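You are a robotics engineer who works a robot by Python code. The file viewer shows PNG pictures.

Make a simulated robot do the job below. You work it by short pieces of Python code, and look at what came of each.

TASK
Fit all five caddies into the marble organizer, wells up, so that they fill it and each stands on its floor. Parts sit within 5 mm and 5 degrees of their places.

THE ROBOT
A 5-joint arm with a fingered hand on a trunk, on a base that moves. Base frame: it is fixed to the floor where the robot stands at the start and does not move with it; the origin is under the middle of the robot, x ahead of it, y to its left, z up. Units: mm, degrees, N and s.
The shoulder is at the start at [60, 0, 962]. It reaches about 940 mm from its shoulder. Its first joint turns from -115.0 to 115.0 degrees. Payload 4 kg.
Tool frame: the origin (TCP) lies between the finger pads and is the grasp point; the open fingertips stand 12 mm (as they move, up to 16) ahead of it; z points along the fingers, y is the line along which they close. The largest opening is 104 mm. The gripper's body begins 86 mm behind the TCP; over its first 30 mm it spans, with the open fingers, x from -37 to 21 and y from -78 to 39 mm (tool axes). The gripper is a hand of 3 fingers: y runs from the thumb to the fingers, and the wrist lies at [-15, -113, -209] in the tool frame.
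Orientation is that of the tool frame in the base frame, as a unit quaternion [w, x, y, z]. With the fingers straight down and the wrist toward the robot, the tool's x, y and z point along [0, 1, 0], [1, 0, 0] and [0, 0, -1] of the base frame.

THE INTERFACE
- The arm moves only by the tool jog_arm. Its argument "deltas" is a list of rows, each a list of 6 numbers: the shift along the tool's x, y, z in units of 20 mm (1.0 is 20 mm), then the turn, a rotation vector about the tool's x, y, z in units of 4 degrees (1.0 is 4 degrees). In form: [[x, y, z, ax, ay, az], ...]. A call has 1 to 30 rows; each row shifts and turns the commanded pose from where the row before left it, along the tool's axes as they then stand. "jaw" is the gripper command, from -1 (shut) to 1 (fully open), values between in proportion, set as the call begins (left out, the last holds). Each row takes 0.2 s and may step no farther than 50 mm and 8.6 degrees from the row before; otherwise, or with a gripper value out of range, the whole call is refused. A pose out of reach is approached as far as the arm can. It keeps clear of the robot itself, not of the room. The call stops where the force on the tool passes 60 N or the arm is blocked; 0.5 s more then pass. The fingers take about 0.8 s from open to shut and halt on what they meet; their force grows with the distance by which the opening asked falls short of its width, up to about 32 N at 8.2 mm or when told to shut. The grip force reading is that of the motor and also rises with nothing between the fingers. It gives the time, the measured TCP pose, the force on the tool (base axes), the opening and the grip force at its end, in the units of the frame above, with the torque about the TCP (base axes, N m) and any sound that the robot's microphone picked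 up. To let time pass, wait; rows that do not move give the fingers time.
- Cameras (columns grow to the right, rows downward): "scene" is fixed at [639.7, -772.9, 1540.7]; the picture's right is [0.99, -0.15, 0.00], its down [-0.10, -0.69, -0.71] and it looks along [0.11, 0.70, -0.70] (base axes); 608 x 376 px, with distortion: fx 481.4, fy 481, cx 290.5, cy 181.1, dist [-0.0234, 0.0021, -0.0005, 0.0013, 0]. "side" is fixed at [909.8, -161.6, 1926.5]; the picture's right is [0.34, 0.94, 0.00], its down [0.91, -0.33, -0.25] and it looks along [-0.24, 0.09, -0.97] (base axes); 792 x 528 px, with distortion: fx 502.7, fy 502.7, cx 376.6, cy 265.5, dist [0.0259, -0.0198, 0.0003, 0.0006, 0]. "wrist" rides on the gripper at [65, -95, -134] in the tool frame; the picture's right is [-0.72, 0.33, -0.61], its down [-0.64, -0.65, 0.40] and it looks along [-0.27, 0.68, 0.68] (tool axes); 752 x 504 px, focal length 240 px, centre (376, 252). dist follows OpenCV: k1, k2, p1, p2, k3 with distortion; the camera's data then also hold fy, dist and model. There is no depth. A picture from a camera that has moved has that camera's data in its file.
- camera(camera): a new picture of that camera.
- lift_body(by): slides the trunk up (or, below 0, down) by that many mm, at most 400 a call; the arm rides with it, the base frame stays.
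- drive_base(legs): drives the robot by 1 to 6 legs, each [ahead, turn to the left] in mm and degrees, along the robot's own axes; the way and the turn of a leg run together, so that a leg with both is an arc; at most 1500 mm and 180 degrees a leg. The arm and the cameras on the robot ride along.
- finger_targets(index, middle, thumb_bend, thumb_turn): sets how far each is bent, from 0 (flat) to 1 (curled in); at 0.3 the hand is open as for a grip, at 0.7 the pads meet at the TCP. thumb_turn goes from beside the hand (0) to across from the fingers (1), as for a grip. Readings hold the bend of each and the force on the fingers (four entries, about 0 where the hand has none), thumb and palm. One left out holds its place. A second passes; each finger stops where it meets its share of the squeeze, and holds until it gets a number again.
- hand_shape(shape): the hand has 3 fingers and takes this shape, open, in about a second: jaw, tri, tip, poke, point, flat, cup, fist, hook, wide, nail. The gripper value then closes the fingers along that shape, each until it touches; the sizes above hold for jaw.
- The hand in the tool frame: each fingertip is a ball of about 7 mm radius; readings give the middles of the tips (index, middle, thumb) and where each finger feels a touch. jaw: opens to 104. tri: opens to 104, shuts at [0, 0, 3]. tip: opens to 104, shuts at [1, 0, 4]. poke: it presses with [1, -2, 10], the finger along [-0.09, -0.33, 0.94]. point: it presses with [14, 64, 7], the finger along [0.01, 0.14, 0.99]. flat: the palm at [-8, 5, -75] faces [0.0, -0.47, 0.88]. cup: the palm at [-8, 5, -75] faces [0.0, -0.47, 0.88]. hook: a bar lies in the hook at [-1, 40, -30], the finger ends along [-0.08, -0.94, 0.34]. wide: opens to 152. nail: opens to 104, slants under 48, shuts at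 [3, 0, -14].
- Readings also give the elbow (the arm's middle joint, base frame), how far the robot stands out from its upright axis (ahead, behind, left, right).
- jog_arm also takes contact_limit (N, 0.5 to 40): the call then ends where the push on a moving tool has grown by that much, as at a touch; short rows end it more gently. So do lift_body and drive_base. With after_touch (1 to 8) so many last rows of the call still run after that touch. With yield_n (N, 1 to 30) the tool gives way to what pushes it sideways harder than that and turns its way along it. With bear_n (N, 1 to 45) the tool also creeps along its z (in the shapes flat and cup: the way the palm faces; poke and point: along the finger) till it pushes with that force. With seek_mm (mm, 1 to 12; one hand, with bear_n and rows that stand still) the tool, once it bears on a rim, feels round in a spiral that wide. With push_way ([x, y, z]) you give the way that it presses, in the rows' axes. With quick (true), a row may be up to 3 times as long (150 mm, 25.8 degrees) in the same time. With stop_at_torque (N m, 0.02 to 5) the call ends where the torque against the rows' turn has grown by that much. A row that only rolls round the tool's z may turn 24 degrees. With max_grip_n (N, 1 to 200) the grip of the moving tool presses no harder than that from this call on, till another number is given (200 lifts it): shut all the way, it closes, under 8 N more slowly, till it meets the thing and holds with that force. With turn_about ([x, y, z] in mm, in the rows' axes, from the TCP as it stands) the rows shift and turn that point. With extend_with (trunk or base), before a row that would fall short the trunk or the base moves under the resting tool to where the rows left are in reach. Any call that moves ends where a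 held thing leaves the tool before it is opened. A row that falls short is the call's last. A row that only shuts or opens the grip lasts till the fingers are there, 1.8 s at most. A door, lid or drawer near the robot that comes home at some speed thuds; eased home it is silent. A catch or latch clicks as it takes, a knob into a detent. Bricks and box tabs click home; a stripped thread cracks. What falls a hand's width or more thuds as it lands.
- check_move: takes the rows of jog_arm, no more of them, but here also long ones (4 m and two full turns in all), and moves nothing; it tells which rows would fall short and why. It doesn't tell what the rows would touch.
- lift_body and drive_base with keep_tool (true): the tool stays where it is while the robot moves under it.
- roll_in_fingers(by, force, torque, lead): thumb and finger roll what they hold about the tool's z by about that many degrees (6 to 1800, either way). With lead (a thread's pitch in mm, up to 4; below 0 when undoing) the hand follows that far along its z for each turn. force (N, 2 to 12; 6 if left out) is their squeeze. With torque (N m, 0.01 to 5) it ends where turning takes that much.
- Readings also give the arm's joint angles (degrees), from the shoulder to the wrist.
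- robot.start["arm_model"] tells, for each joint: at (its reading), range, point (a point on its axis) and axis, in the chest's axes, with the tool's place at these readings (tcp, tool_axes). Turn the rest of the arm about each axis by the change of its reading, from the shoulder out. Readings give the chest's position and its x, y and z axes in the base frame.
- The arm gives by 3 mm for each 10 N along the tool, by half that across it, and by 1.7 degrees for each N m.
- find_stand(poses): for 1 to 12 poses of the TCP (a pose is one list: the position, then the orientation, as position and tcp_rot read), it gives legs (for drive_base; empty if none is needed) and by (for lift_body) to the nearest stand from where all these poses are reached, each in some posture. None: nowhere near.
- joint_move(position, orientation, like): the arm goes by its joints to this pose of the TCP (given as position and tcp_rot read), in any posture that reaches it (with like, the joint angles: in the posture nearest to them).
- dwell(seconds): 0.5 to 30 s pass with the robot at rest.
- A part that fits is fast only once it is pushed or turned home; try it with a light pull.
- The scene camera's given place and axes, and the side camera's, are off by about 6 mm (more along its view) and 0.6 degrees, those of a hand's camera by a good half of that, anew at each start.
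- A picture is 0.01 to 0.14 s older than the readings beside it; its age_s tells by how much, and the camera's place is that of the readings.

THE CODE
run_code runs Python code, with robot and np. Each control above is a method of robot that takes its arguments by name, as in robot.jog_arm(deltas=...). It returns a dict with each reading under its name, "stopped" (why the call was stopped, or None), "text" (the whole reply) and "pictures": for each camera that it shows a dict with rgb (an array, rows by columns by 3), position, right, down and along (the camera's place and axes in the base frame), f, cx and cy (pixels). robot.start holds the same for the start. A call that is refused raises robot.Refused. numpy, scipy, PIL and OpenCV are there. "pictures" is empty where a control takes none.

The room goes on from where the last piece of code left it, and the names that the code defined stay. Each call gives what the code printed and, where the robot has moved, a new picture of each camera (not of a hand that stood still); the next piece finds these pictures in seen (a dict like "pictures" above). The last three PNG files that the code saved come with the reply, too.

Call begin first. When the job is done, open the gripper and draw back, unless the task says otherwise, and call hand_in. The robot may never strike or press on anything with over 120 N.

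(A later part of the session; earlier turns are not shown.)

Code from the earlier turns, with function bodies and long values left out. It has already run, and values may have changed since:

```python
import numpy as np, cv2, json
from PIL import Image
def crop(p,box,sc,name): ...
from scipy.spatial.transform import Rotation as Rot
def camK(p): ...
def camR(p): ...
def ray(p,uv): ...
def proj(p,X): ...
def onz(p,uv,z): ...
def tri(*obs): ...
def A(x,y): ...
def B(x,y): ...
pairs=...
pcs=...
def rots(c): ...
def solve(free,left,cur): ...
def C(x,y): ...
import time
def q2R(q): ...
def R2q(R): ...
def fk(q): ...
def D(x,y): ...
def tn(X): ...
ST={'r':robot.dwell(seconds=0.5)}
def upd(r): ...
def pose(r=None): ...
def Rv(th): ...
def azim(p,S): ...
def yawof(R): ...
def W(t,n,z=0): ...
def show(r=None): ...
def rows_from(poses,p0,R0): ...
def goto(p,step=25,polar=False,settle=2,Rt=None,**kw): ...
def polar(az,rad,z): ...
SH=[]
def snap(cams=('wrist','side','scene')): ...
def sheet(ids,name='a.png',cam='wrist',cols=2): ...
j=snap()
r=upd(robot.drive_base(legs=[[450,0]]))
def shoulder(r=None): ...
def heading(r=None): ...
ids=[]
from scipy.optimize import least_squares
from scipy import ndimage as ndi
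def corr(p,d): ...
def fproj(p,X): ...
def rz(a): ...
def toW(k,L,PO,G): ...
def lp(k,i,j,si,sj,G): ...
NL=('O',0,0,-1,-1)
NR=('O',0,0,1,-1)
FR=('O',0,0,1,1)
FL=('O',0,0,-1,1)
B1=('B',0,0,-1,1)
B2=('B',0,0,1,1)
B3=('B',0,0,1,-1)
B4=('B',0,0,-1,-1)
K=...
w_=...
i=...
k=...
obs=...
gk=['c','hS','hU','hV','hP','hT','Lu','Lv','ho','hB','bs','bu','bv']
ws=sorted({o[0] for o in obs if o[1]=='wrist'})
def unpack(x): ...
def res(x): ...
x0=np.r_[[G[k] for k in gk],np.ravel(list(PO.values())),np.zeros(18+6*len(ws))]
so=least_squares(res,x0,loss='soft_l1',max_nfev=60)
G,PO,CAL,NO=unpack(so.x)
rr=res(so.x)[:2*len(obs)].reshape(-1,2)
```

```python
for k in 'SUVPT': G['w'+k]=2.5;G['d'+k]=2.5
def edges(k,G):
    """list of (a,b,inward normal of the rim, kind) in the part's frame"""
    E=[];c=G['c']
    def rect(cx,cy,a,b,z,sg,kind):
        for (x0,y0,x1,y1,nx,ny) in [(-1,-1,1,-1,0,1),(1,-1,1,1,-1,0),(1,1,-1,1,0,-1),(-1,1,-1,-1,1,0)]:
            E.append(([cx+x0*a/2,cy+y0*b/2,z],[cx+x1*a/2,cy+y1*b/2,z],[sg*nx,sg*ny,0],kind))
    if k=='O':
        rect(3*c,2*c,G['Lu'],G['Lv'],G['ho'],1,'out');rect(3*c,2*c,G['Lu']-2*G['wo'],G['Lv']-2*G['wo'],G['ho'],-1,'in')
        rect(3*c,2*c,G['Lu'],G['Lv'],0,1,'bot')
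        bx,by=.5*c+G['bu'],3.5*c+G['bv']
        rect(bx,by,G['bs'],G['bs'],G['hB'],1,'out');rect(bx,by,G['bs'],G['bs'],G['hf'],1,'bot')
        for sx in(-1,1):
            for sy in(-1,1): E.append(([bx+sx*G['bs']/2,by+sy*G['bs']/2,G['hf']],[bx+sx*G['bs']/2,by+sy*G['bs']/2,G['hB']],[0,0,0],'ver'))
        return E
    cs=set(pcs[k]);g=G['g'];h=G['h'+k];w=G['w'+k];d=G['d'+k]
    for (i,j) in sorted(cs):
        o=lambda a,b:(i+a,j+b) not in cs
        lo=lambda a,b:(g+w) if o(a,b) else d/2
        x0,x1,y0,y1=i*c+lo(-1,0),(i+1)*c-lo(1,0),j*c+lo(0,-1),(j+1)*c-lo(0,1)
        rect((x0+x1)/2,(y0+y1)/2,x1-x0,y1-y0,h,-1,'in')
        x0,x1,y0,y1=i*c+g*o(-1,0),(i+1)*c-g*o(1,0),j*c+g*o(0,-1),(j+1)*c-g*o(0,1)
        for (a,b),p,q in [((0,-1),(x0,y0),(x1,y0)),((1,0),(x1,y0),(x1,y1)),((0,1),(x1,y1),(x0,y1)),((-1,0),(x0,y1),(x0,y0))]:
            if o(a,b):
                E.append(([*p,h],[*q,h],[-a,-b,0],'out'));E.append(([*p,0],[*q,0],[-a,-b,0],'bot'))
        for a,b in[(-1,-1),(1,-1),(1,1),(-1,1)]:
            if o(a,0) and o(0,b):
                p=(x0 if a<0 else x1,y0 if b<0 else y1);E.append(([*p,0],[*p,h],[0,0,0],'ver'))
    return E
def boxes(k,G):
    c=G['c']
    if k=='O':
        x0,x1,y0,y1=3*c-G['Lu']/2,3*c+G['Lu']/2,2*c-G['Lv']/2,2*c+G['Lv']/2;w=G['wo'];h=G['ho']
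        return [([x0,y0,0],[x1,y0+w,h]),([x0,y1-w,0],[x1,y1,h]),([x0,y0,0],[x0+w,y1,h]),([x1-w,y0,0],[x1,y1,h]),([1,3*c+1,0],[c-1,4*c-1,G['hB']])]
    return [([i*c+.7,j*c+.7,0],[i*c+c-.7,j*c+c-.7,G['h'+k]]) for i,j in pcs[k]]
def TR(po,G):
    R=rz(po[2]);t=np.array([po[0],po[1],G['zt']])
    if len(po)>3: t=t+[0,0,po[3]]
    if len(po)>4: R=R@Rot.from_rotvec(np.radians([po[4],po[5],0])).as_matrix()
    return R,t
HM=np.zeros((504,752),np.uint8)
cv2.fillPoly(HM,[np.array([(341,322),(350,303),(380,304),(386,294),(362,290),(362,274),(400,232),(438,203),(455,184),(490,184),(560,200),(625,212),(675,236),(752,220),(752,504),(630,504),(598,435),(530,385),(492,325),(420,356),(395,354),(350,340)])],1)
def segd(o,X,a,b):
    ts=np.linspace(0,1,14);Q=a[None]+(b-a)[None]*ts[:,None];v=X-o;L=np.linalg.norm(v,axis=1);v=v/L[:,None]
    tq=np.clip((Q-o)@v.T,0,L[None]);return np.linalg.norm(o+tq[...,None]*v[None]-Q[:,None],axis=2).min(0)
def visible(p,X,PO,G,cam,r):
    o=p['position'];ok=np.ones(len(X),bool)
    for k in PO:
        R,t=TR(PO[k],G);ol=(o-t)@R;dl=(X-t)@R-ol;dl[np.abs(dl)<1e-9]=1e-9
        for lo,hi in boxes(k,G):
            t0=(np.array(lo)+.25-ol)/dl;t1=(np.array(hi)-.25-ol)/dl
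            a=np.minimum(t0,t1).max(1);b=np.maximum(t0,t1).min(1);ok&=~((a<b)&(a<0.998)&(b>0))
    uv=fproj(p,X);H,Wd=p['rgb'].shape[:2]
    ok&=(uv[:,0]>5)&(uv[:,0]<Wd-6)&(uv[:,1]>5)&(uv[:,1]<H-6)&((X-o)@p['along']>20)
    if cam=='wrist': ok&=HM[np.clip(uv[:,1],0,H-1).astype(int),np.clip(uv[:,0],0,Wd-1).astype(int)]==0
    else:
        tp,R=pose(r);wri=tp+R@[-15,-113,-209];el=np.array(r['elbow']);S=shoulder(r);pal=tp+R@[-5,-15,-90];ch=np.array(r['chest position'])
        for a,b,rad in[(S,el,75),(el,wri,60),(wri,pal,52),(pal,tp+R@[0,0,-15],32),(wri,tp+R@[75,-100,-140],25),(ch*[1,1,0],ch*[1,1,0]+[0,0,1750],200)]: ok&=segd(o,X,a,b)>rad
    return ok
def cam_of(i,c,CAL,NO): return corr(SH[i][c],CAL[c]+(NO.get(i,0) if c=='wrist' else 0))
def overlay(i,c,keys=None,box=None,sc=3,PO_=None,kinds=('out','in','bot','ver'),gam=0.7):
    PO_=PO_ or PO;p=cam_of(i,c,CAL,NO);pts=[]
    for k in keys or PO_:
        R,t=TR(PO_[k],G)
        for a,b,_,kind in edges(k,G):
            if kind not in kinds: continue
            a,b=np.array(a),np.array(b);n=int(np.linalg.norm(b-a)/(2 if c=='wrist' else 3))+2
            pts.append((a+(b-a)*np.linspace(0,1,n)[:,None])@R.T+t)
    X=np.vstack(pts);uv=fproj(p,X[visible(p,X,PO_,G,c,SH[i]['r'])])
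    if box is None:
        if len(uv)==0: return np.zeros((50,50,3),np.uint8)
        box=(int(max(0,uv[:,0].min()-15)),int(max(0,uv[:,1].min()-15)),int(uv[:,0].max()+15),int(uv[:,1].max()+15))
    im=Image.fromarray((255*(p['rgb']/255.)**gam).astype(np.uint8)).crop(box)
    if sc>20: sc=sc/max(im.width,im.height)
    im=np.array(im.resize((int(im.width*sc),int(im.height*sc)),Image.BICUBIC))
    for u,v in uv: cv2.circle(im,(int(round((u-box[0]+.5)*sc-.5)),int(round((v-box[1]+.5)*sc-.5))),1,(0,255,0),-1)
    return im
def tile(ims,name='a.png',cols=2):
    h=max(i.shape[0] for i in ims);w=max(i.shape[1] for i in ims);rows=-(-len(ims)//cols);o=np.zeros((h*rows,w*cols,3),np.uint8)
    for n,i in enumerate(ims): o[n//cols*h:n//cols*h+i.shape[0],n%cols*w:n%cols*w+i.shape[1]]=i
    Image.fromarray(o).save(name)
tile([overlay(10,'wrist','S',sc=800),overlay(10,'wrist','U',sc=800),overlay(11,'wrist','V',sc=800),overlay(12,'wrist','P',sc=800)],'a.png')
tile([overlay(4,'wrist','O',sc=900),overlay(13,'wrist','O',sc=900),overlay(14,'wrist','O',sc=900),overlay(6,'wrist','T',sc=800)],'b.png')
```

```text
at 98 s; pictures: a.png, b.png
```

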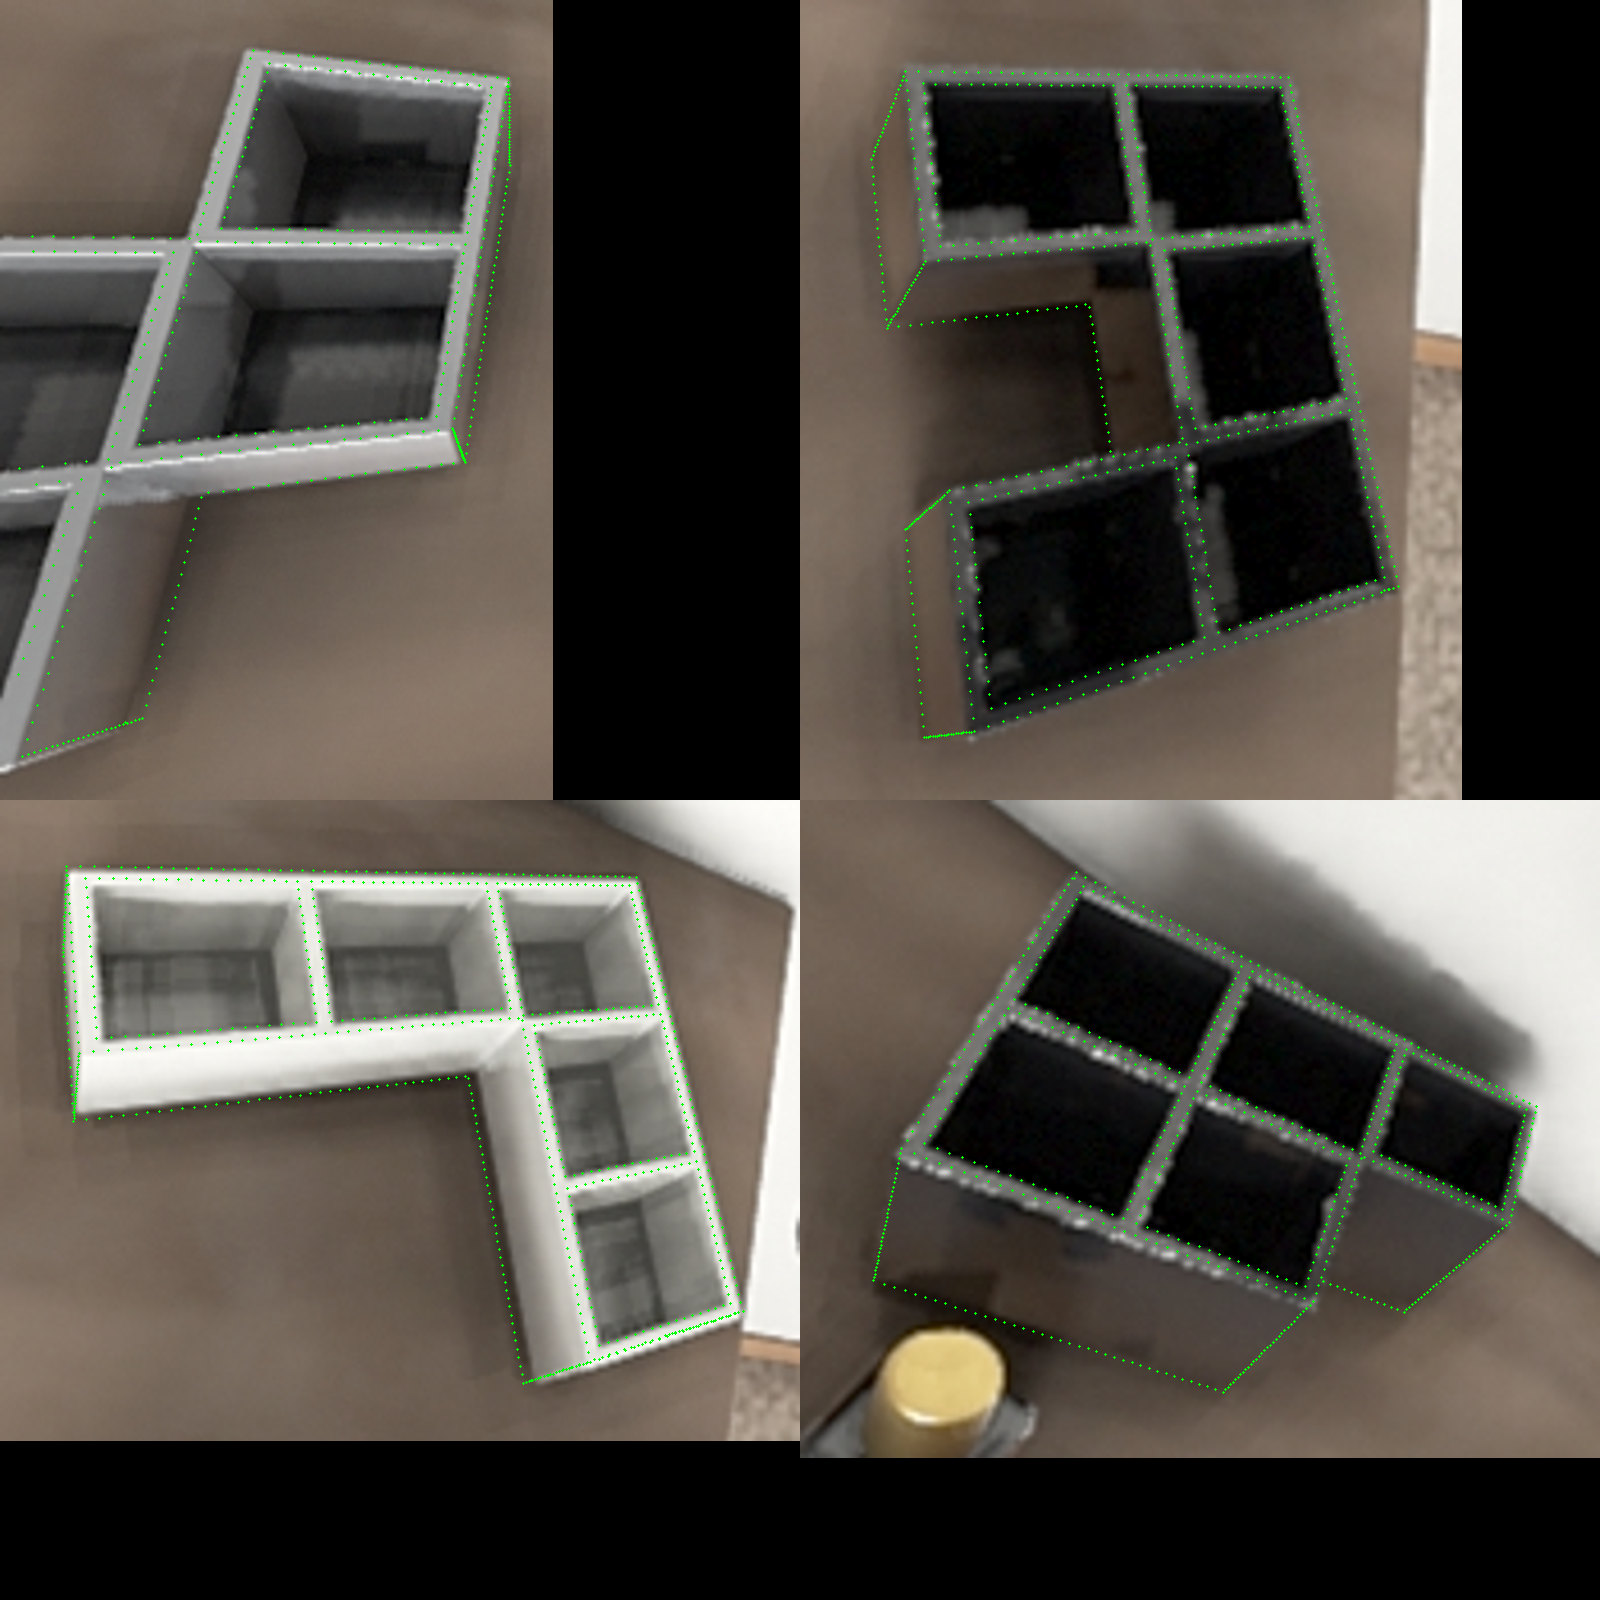

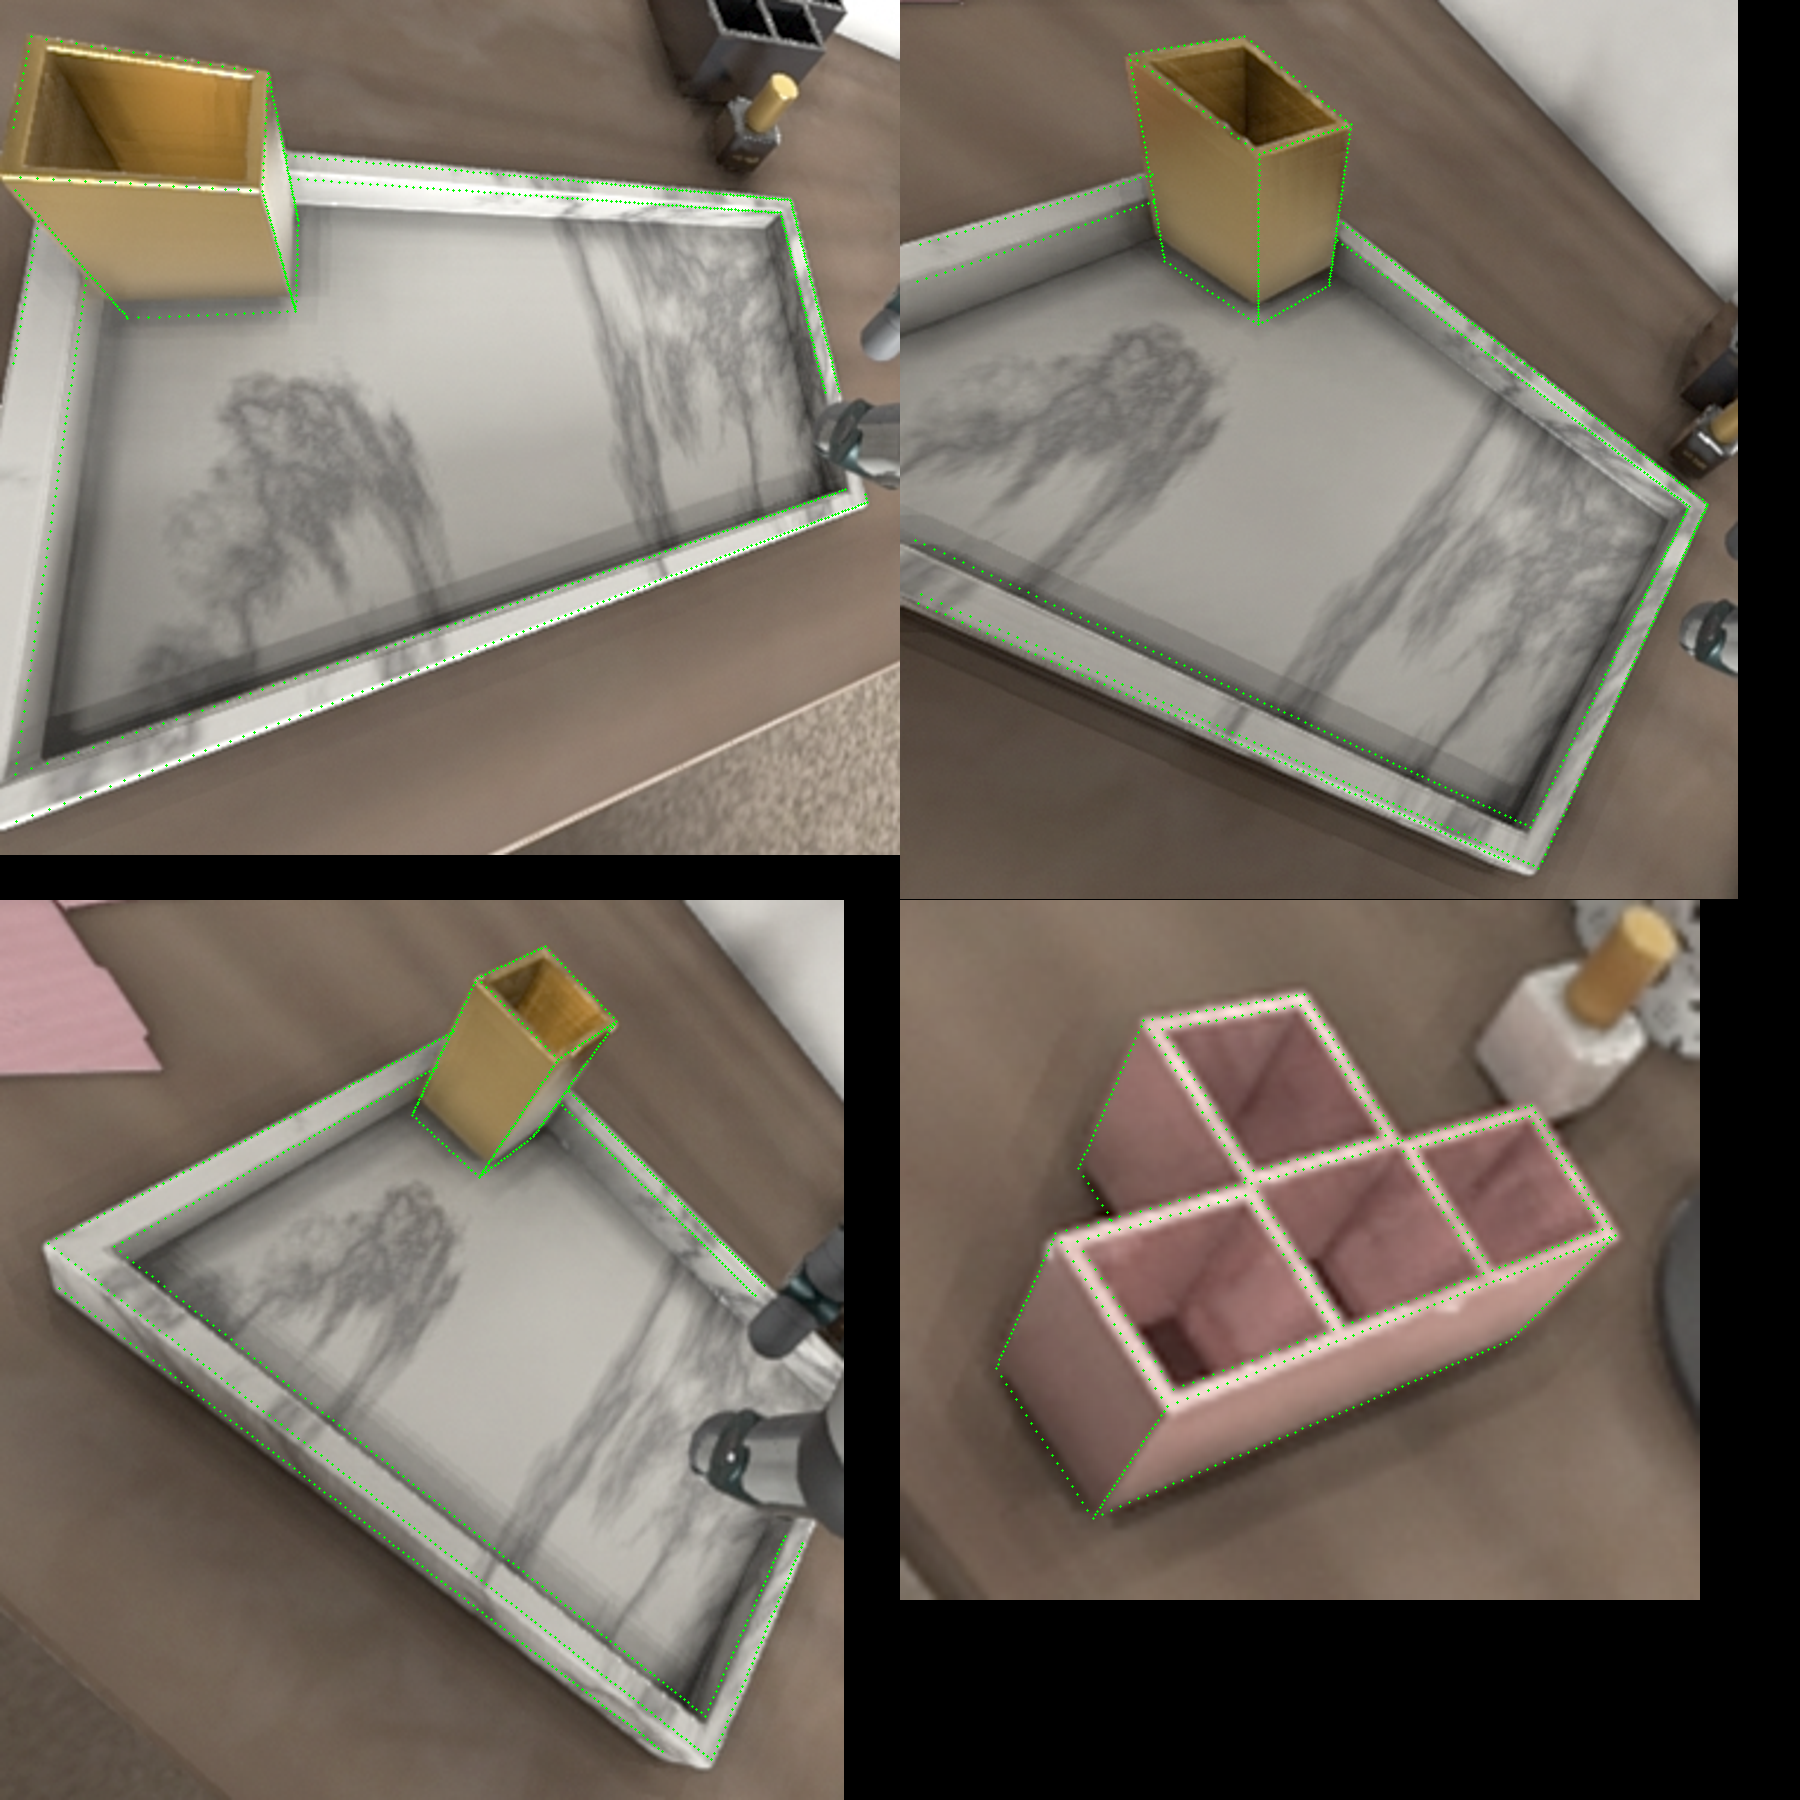

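```python
G['hf']=12.
for k in 'SUVPT': G['w'+k]=3.;G['d'+k]=3.
IMC={}
def img(i,c):
    if (i,c) not in IMC: IMC[(i,c)]=ndi.gaussian_filter(SH[i][c]['rgb'].astype(np.float32),(0.5,0.5,0))
    return IMC[(i,c)]
def earr(k,G):
    E=edges(k,G);return np.array([e[0] for e in E],float),np.array([e[1] for e in E],float),np.array([e[2] for e in E],float),np.array([e[3] for e in E])
def measure(i,c,k,PO,G,CAL,NO,rad,usebot=True):
    p=cam_of(i,c,CAL,NO);R,t=TR(PO[k],G);Ea,Eb,En,Ek=earr(k,G);ei=[];fr=[]
    for n in range(len(Ea)):
        if Ek[n]=='bot' and not usebot: continue
        L=np.linalg.norm(Eb[n]-Ea[n]);m=max(2,int(L/(7 if c=='wrist' else 10)))
        ei+=[n]*m;fr+=list((3+(L-6)*(np.arange(m)+.5)/m)/L)
    ei=np.array(ei);fr=np.array(fr);X=(Ea[ei]+(Eb[ei]-Ea[ei])*fr[:,None])@R.T+t
    dv=(Eb[ei]-Ea[ei]);dv=dv/np.linalg.norm(dv,axis=1)[:,None]@R.T
    ok=visible(p,X,PO,G,c,SH[i]['r'])&visible(p,X+2.5*dv,PO,G,c,SH[i]['r'])&visible(p,X-2.5*dv,PO,G,c,SH[i]['r'])
    if ok.sum()<4: return None
    ei,fr,X,dv=ei[ok],fr[ok],X[ok],dv[ok];nw=En[ei]@R.T
    uv=fproj(p,X);tg=fproj(p,X+dv)-uv;sc_=np.linalg.norm(tg,axis=1);nr=np.c_[-tg[:,1],tg[:,0]]/sc_[:,None]
    sg=np.sign(((fproj(p,X+nw)-uv)*nr).sum(1));sg[sg==0]=1;nr*=sg[:,None]
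    face=((p['position']-X)*-nw).sum(1)/np.linalg.norm(p['position']-X,axis=1)   # >0: wall under this edge faces the camera
    ss=np.arange(-rad-.5,rad+.51,.25);al=np.linspace(-2.5,2.5,5)
    Q=uv[:,None,None]+nr[:,None,None]*ss[None,:,None,None]+tg[:,None,None]*al[None,None,:,None]
    I=img(i,c);pr=np.stack([ndi.map_coordinates(I[...,ch],[Q[...,1],Q[...,0]],order=1,mode='nearest').mean(2) for ch in range(3)],-1)
    gr=pr[:,4:]-pr[:,:-4];s2=ss[2:-2];mag=np.linalg.norm(gr,axis=2)/1.7;lum=gr.mean(2);kd=Ek[ei]
    pol=(kd=='in')|((kd=='out')&((k not in 'UP')|(face>0)))
    mag=np.where(pol[:,None]&(lum<0)&((kd=='in')|(face>0))[:,None],0,mag)
    j=(mag*np.exp(-.5*(s2/(rad*.9))**2)).argmax(1);n_=np.arange(len(j))
    for _ in range(3):
        jl=np.clip(j-1,0,len(s2)-1);jr=np.clip(j+1,0,len(s2)-1);j=np.where(mag[n_,jl]>mag[n_,j],jl,np.where(mag[n_,jr]>mag[n_,j],jr,j))
    good=(j>0)&(j<len(s2)-1);j=np.clip(j,1,len(s2)-2);a,b,cc=mag[n_,j-1],mag[n_,j],mag[n_,j+1]
    off=s2[j]+.25*np.clip(.5*(a-cc)/np.minimum(a-2*b+cc,-1e-6),-1,1);good&=(b>5)&(sc_>0.15)
    wt=np.clip(b/25,0.2,1)*np.where((face>0)&((kd=='in')|(kd=='out')),.5,1)*np.where(kd=='ver',.6,1)*np.where(kd=='bot',.6,1)
    if good.sum()<4: return None
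    return dict(i=i,c=c,k=k,ei=ei[good],fr=fr[good],uv=(uv+nr*off[:,None])[good],nr=nr[good],wt=wt[good])
def eres(m,PO,G,CAL,NO,EA):
    p=cam_of(m['i'],m['c'],CAL,NO);R,t=TR(PO[m['k']],G);Ea,Eb=EA[m['k']][:2]
    X=(Ea[m['ei']]+(Eb[m['ei']]-Ea[m['ei']])*m['fr'][:,None])@R.T+t
    return ((fproj(p,X)-m['uv'])*m['nr']).sum(1)*m['wt']
ws=list(range(0,15));views=[(i,'wrist') for i in ws]+[(1,'side'),(1,'scene')]
gk=['c','g','zt','hS','hU','hV','hP','hT','Lu','Lv','wo','ho','hf','hB','bs','bu','bv']+['w'+k for k in 'SUVPT']+['d'+k for k in 'SUVPT']
t0=time.time()
for rad in [3,2,1.5]:
    M=[m for i,c in views for k in PO for m in [measure(i,c,k,PO,G,CAL,NO,rad if c=='wrist' else min(rad,1.5))] if m and (c!='wrist' or np.linalg.norm(SH[i][c]['position'][:2]-PO[k][:2])<480)]
    def res(x):
        G2,P2,C2,N2=unpack(x);EA={k:earr(k,G2) for k in PO}
        o=[eres(m,P2,G2,C2,N2,EA) for m in M];o=np.concatenate(o);o=np.sign(o)*np.sqrt(np.log1p((o/.4)**2))*.4
        return np.r_[o,np.concatenate([C2[c]/(np.array([3,3,3,.3,.3,.3]) if c=='wrist' else np.array([6,6,9,.6,.6,.6])) for c in CAL]),np.concatenate([N2[i]/np.array([.5,.5,.5,.1,.1,.1]) for i in ws])]
    x0=np.r_[[G[k] for k in gk],np.ravel(list(PO.values())),np.ravel(list(CAL.values())),np.ravel([NO.get(i,np.zeros(6)) for i in ws])]
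    for it in range(4):
        r0=res(x0);J=np.array([(res(x0+1e-3*np.eye(len(x0))[n])-r0)/1e-3 for n in range(len(x0))]).T
        x0=x0-0.8*np.linalg.solve(J.T@J+1e-2*np.eye(len(x0)),J.T@r0)
    G,PO,CAL,NO=unpack(x0);print(rad,len(r0),np.sqrt((res(x0)**2).mean()),time.time()-t0)
print({k:round(float(v),2) for k,v in G.items()});print({k:np.round(v,1).tolist() for k,v in PO.items()});print(CAL);print(NO)
```

```text
3 8035 0.27459789044364985 14.873797178268433
2 8045 0.22418665673506083 29.48102879524231
1.5 7897 0.20500562965975716 44.23294544219971
{'c': 37.93, 'g': 0.42, 'zt': 765.22, 'hS': 45.8, 'hU': 39.65, 'hV': 33.51, 'hP': 57.68, 'hT': 51.16, 'Lu': 247.07, 'Lv': 171.37, 'wo': 9.18, 'ho': 29.27, 'hf': 13.4, 'hB': 84.69, 'bs': 36.8, 'bu': -0.28, 'bv': 0.1, 'w': 2.5, 'wd': 2.5, 'wS': 3.27, 'dS': 3.51, 'wU': 3.51, 'dU': 4.17, 'wV': 3.35, 'dV': 3.74, 'wP': 3.67, 'dP': 4.23, 'wT': 3.2, 'dT': 3.61}
{'O': [571.4, 38.1, -52.9], 'S': [766.5, -254.7, -48.0], 'U': [852.2, -346.3, -41.6], 'V': [967.9, -244.2, -34.4], 'P': [883.6, 27.2, -44.0], 'T': [265.2, 480.2, -63.6]}
{'wrist': array([ 2.11,  0.24,  1.63,  0.34, -0.03,  0.11]), 'side': array([ 0.94, -0.03,  1.22, -0.04,  0.15, -0.18]), 'scene': array([ 4.64, -1.77, -1.78,  0.23, -0.3 , -0.25])}
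{0: array([ 0.13, -0.07, -0.05, -0.01,  0.  , -0.03]), 1: array([ 0.05,  0.13,  0.05,  0.05, -0.02, -0.  ]), 2: array([ 0.17,  0.18, -0.59, -0.07, -0.03,  0.03]), 3: array([ 0.03, -0.06,  0.08,  0.04, -0.05,  0.01]), 4: array([ 0.18, -0.04,  0.13,  0.05, -0.01, -0.03]), 5: array([ 0.15, -0.17,  0.15, -0.01, -0.08, -0.04]), 6: array([ 0.31, -0.03, -0.14,  0.05, -0.11,  0.06]), 7: array([-0.04,  0.01, -0.  ,  0.  ,  0.01, -0.  ]), 8: array([-0.36,  0.24, -0.22,  0.04,  0.08,  0.04]), 9: array([-0.  ,  0.03,  0.17,  0.02,  0.02,  0.03]), 10: array([ 0.15, -0.41, -0.16,  0.01,  0.03, -0.03]), 11: array([-0.28, -0.27,  0.02, -0.03,  0.06, -0.02]), 12: array([ 0.31,  0.1 ,  0.67, -0.06, -0.01,  0.03]), 13: array([-0.42,  0.33, -0.21, -0.02,  0.06, -0.01]), 14: array([-0.32,  0.03,  0.16, -0.02,  0.05, -0.03])}
at 98 s; pictures: none, as the robot has not moved
```

```python
def tipov(i,box=(320,220,450,360),sc=6):
    p=cam_of(i,'wrist',CAL,{});r=SH[i]['r'];tp,R=pose(r)
    im=np.array(Image.fromarray((255*(p['rgb']/255.)**.7).astype(np.uint8)).crop(box).resize(((box[2]-box[0])*sc,(box[3]-box[1])*sc),Image.BICUBIC))
    for f in r['fingertips']:
        X=tp+R@f;v=X-p['position'];v/=np.linalg.norm(v);a=np.cross(v,[0,0,1.]);a/=np.linalg.norm(a);b=np.cross(v,a);th=np.linspace(0,6.28,30)[:,None]
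        for u,v_ in fproj(p,X+7*(np.cos(th)*a+np.sin(th)*b)): cv2.circle(im,(int((u-box[0]+.5)*sc),int((v_-box[1]+.5)*sc)),1,(0,255,0),-1)
    return im
goto(W(560,500,900));goto(W(555,485,800));show()
r=goto(W(555,485,760),step=2,contact_limit=2);show();print(r['text'])
r=upd(robot.dwell(seconds=1));show();print(r['fingertips'],r['finger forces'])
i=snap();goto(pose()[0]+[0,0,110])
tile([tipov(11),tipov(i)])
```

```text
p [ 703.8 -218.7  797.9] tn [554.64 485.32] yaw 25.16 tilt [0.1, -0.06] F [0.55, 0.15, -0.22] w 20.5 0.0 | base tn [462.1   35.91] h -59.2 q [-84.5, 13.0, 0.0, 133.8, 0.0, -3.8, 0.2] cz 961.9
STOPPED: stopped in row 15: the force on the tool changed by as much as was asked; the commanded pose now lies on the row's line, as far along as the tool got
p [ 705.3 -218.6  772.4] tn [555.34 486.65] yaw 25.16 tilt [0.1, -0.06] F [0.1, 0.5, 0.2] w 22.0 0.1 | base tn [462.1   35.91] h -59.2 q [-84.5, 17.2, 0.0, 134.3, 0.0, -8.4, 0.2] cz 961.9
time: 104.6
position: [705.3, -218.6, 772.4]
tcp_rot: [-0.001, 0.536, 0.844, 0.0]
contact_force: [0.1, 0.5, 0.2]
torque: [0.02, 0.0, 0.0]
grip_width: 22.0
grasp_force: 0.1
shape: tip
bend: [0.62, 0.93, 0.62, 1.0]
finger forces: [0.7, 0.1, 0.0, 0.0, 0.1, 0.1]
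fingertips: [[-0.3, 16.5, 4.3], [-9.0, -3.5, -46.8], [0.1, -17.8, 2.9]]
touch: [[2.7, 19.0, 11.8], -, -]
joint angles: [-84.5, 17.2, 0.0, 134.3, 0.0, -8.4, 0.2]
elbow: [425.4, -368.1, 1275.7]
joints allow a turn about the tool's z of: [0.0, 0.0]
trunk travel left (down, up): [-475.0, 515.0]
robot x, y, heading: [272.4, -375.0, -59.2]
stands out: [286.0, 286.0, 496.0, 326.0]
chest position: [270.8, -373.0, 961.9]
chest axes: [[0.5113, -0.8594, 0.0], [0.8594, 0.5113, -0.0001], [0.0001, 0.0001, 1.0]]
stopped in row 15: the force on the tool changed by as much as was asked; the commanded pose now lies on the row's line, as far along as the tool got
p [ 703.3 -218.5  772.6] tn [554.21 485.  ] yaw 25.16 tilt [0.1, -0.06] F [-0.05, 0.03, 0.56] w 22.0 0.1 | base tn [462.1   35.91] h -59.2 q [-84.5, 17.1, 0.0, 134.4, 0.0, -8.5, 0.2] cz 961.9
[[-0.3, 16.5, 4.3], [-9.0, -3.5, -46.8], [0.1, -17.8, 2.9]] [0.7, 0.0, 0.0, 0.1, 0.1, 0.0]
at 107 s; pictures: scene, wrist, side, a.png
```

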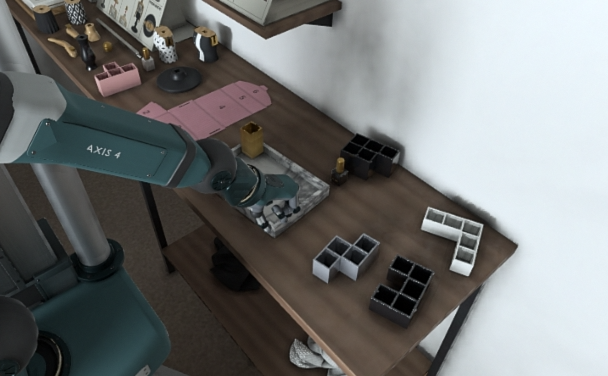

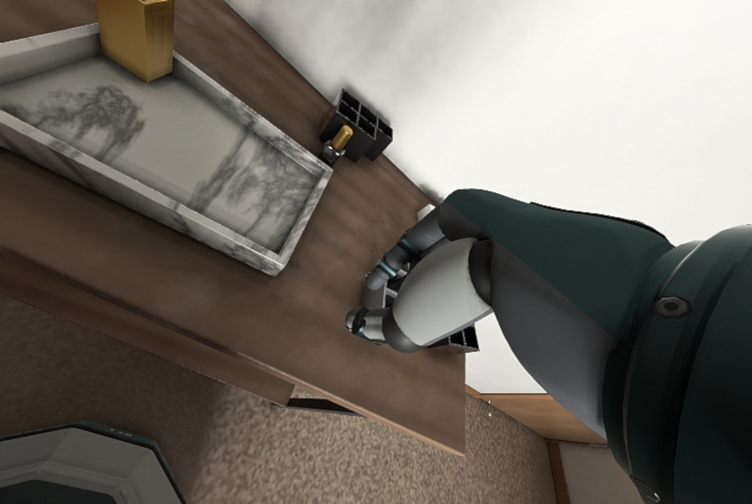

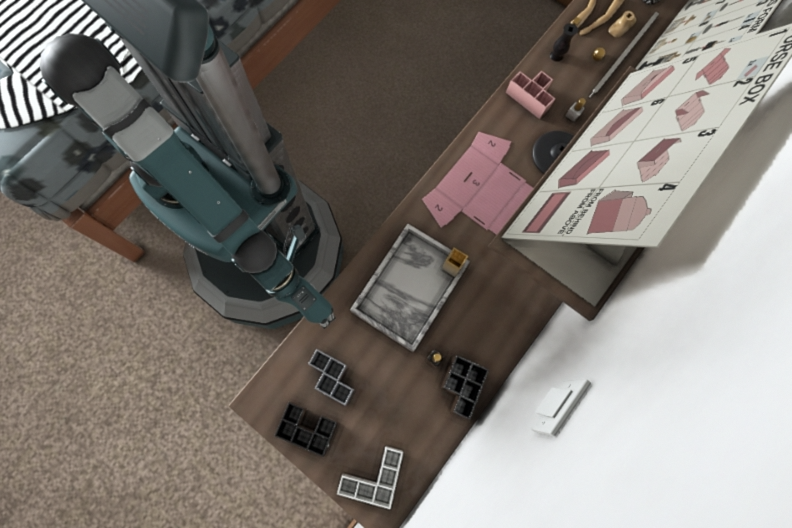

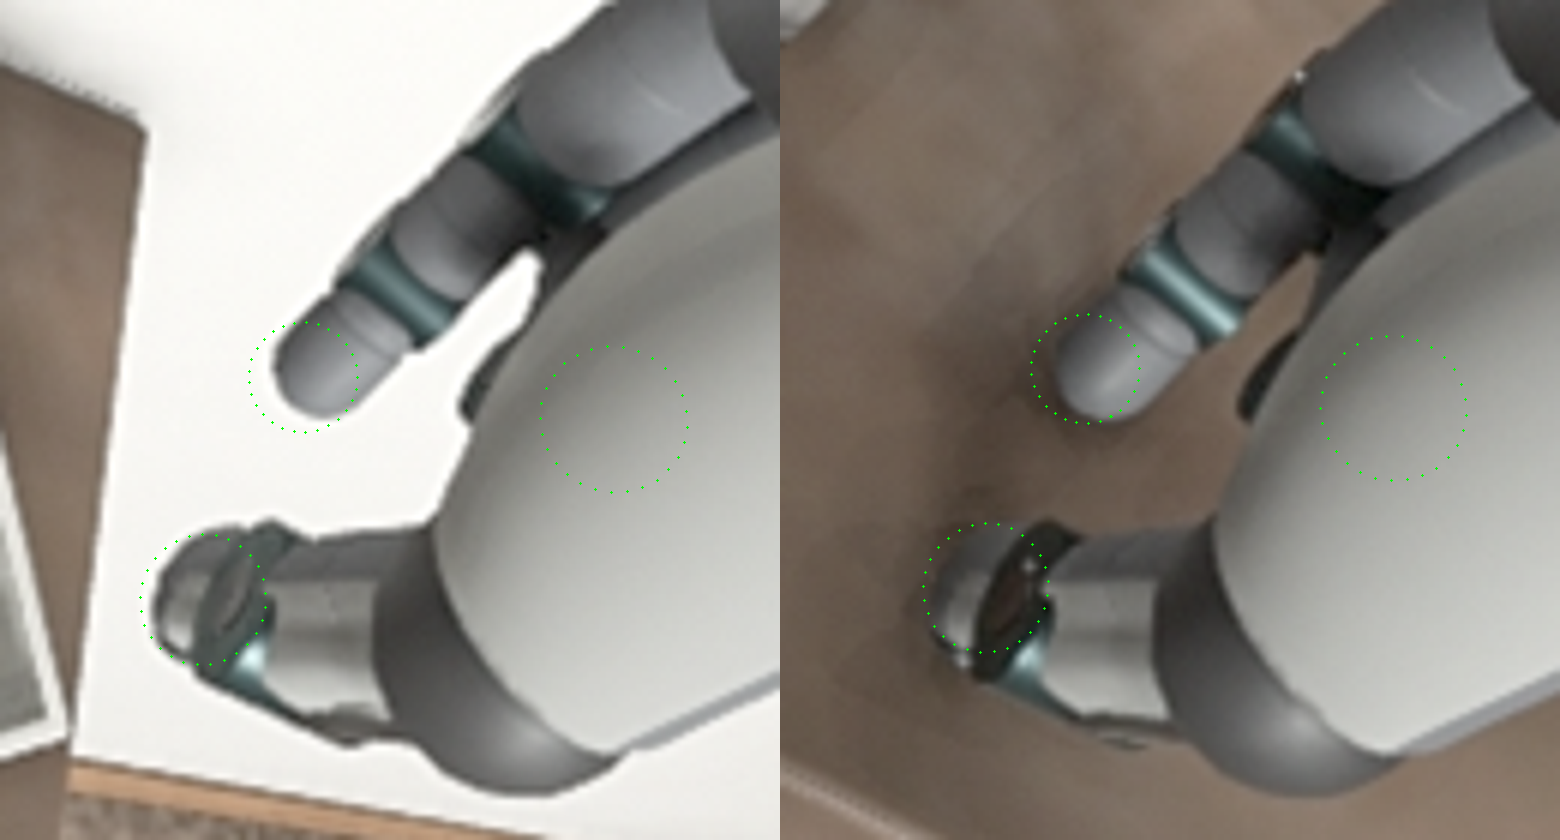

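```python
L=[]
for i,d in enumerate(SH):
    tp,R=pose(d['r']);p=d['wrist'];Rc=camR(p)
    q=d['r']['joint angles'];pf,Rf=fk(q);Ax=np.array(d['r']['chest axes']).T;pf=Ax@pf+d['r']['chest position'];Rf=Ax@Rf
    L.append(np.r_[R.T@(p['position']-tp),np.degrees(Rot.from_matrix(Rc@R).as_rotvec()),Rf.T@(p['position']-pf),np.degrees(Rot.from_matrix(Rc@Rf).as_rotvec())])
L=np.array(L);print(L);print(L.mean(0),L.std(0))
for n in range(5):
    r=robot.camera(camera='wrist');print(r.get('position'),r['pictures']['wrist']['position'],r['pictures']['wrist']['along'])
    r=robot.dwell(seconds=.5);print(r['position'],r['tcp_rot'])
```

```text
[[  64.31  -93.05 -133.84   38.91  -47.82 -134.34   63.72  -94.05 -134.05
    38.89  -47.89 -134.41]
 [  64.62  -94.49 -133.27   38.89  -47.99 -134.29   64.05  -93.73 -134.36
    38.74  -47.85 -134.28]
 [  63.37  -93.71 -133.84   38.72  -47.9  -134.45   63.35  -93.67 -133.28
    38.82  -47.79 -134.48]
 [  63.7   -94.69 -134.19   38.82  -47.94 -134.21   63.49  -94.5  -134.79
    38.73  -47.94 -134.34]
 [  64.32  -95.33 -134.77   38.88  -47.86 -134.21   63.9   -94.8  -134.52
    39.02  -47.88 -134.38]
 [  63.24  -95.1  -134.3    38.78  -47.93 -134.38   63.29  -94.82 -133.75
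    38.71  -47.84 -134.36]
 [  65.02  -96.25 -132.66   38.68  -48.12 -134.36   63.23  -96.29 -133.71
    38.65  -48.05 -134.47]
 [  63.85  -95.27 -135.04   38.73  -48.03 -134.32   64.66  -95.3  -135.36
    38.93  -47.94 -134.33]
 [  63.72  -93.9  -134.48   38.86  -48.   -134.43   63.03  -93.92 -134.47
    38.85  -48.03 -134.35]
 [  62.38  -95.78 -134.83   38.69  -47.92 -134.4    63.77  -94.56 -134.22
    38.77  -48.05 -134.4 ]
 [  63.66  -95.02 -132.33   38.91  -48.07 -134.36   63.62  -94.66 -133.19
    38.86  -48.   -134.39]
 [  64.17  -94.27 -133.68   38.91  -48.03 -134.46   63.35  -94.78 -132.83
    38.89  -47.87 -134.41]
 [  65.2   -95.19 -134.19   38.83  -47.84 -134.52   63.68  -95.68 -134.03
    38.82  -47.92 -134.43]
 [  63.7   -94.45 -133.94   38.8   -47.95 -134.38   63.16  -95.   -133.72
    38.78  -47.86 -134.3 ]
 [  64.07  -94.88 -133.77   38.82  -47.93 -134.23   63.56  -95.45 -134.13
    38.87  -47.92 -134.3 ]
 [  63.87  -95.64 -134.19   38.79  -47.95 -134.46   63.58  -95.24 -134.62
    38.75  -47.88 -134.4 ]]
[  63.95  -94.81 -133.96   38.81  -47.96 -134.36   63.59  -94.78 -134.06
   38.82  -47.92 -134.38] [0.67 0.8  0.71 0.08 0.08 0.09 0.38 0.7  0.63 0.09 0.08 0.06]
None [ 590.1 -199.8 1017.7] [ 0.73  0.05 -0.68]
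[704.7, -217.8, 883.6] [0.0, 0.535, 0.845, 0.001]
None [ 590.1 -199.8 1017.5] [ 0.73  0.05 -0.68]
[704.7, -217.8, 883.6] [0.0, 0.535, 0.845, 0.001]
None [ 590.1 -199.8 1017.5] [ 0.73  0.05 -0.68]
[704.7, -217.8, 883.6] [0.0, 0.535, 0.845, 0.001]
None [ 590.1 -199.8 1017.5] [ 0.73  0.05 -0.68]
[704.7, -217.8, 883.6] [0.0, 0.535, 0.845, 0.001]
None [ 590.1 -199.8 1017.5] [ 0.73  0.05 -0.68]
[704.7, -217.8, 883.6] [0.0, 0.535, 0.845, 0.001]
at 110 s; pictures: scene, wrist, side
```

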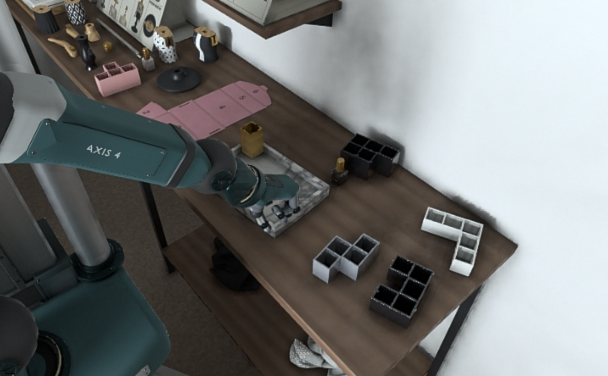

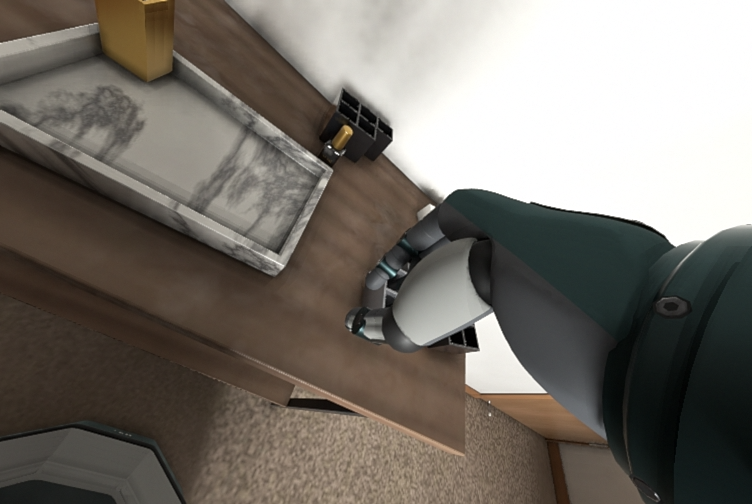

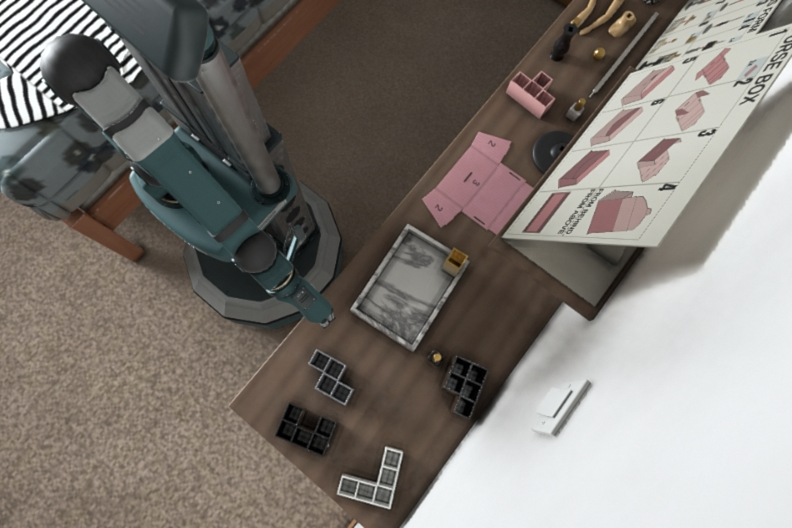

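```python
CT=L[:,:3].mean(0);RCT=Rot.from_rotvec(np.radians(L[:,3:6].mean(0))).as_matrix()
def campose(p):
    R=camR(p).T@RCT; return np.array(p['position'])-R@CT,R
def pose(r=None):
    r=r or ST['r']
    if r.get('pictures') and 'wrist' in r['pictures']: return campose(r['pictures']['wrist'])
    if 'cp' in r: return r['cp']
    return np.array(r['position'],float),q2R(r['tcp_rot'])
for d in SH: d['r']['cp']=campose(d['wrist'])
def snap(cams=('wrist','side','scene')):
    d={}
    for c in cams:
        r=robot.camera(camera=c);d[c]=r['pictures'][c]
    ST['r']={k:v for k,v in ST['r'].items() if k!='pictures'};ST['r']['cp']=campose(d['wrist'])
    d['r']=dict(ST['r']);SH.append(d);return len(SH)-1
print(pose(SH[15]['r'])[0])
# shift the whole solution down by the unobservable part, then refit
dz=761.6-G['zt'];G['zt']+=dz
for c in CAL: CAL[c]=CAL[c]+np.r_[camR(SH[1][c])@[0,0,dz],0,0,0]
ws=list(range(0,16));views=[(i,'wrist') for i in ws]+[(1,'side'),(1,'scene')]
gk=[k for k in gk if k!='zt']
for rad in [1.5,1.5]:
    M=[m for i,c in views for k in PO for m in [measure(i,c,k,PO,G,CAL,NO,rad)] if m and (c!='wrist' or np.linalg.norm(SH[i][c]['position'][:2]-PO[k][:2])<480)]
    x0=np.r_[[G[k] for k in gk],np.ravel(list(PO.values())),np.ravel(list(CAL.values())),np.ravel([NO.get(i,np.zeros(6)) for i in ws])]
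    for it in range(4):
        r0=res(x0);J=np.array([(res(x0+1e-3*np.eye(len(x0))[n])-r0)/1e-3 for n in range(len(x0))]).T
        x0=x0-0.8*np.linalg.solve(J.T@J+1e-2*np.eye(len(x0)),J.T@r0)
    G,PO,CAL,NO=unpack(x0);print(rad,len(r0),np.sqrt((res(x0)**2).mean()))
print({k:round(float(v),2) for k,v in G.items()});print({k:np.round(v,1).tolist() for k,v in PO.items()});print(CAL)
tile([tipov(11),overlay(1,'side','OSUVP',sc=900,kinds=('out',)),overlay(15,'wrist','O',sc=900),overlay(9,'wrist','S',sc=800)])
```

```text
[ 702.47 -218.97  772.74]
1.5 8236 0.20686891270923005
1.5 8245 0.20693525580864433
{'c': 37.95, 'g': 0.42, 'zt': 761.6, 'hS': 46.03, 'hU': 39.85, 'hV': 33.63, 'hP': 57.8, 'hT': 51.33, 'Lu': 247.02, 'Lv': 171.29, 'wo': 9.15, 'ho': 29.6, 'hf': 13.66, 'hB': 84.96, 'bs': 36.8, 'bu': -0.24, 'bv': 0.13, 'w': 2.5, 'wd': 2.5, 'wS': 3.27, 'dS': 3.52, 'wU': 3.51, 'dU': 4.17, 'wV': 3.34, 'dV': 3.72, 'wP': 3.7, 'dP': 4.22, 'wT': 3.21, 'dT': 3.62}
{'O': [571.3, 38.2, -52.9], 'S': [766.5, -254.6, -48.0], 'U': [852.2, -346.3, -41.6], 'V': [968.0, -244.2, -34.4], 'P': [883.7, 27.3, -43.9], 'T': [265.2, 480.2, -63.6]}
{'wrist': array([ 0.02,  1.54,  3.91,  0.34, -0.03,  0.11]), 'side': array([ 1.11,  0.19,  4.24, -0.01,  0.16, -0.18]), 'scene': array([ 4.63, -0.39,  0.12,  0.29, -0.3 , -0.27])}
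at 110 s; pictures: a.png
```

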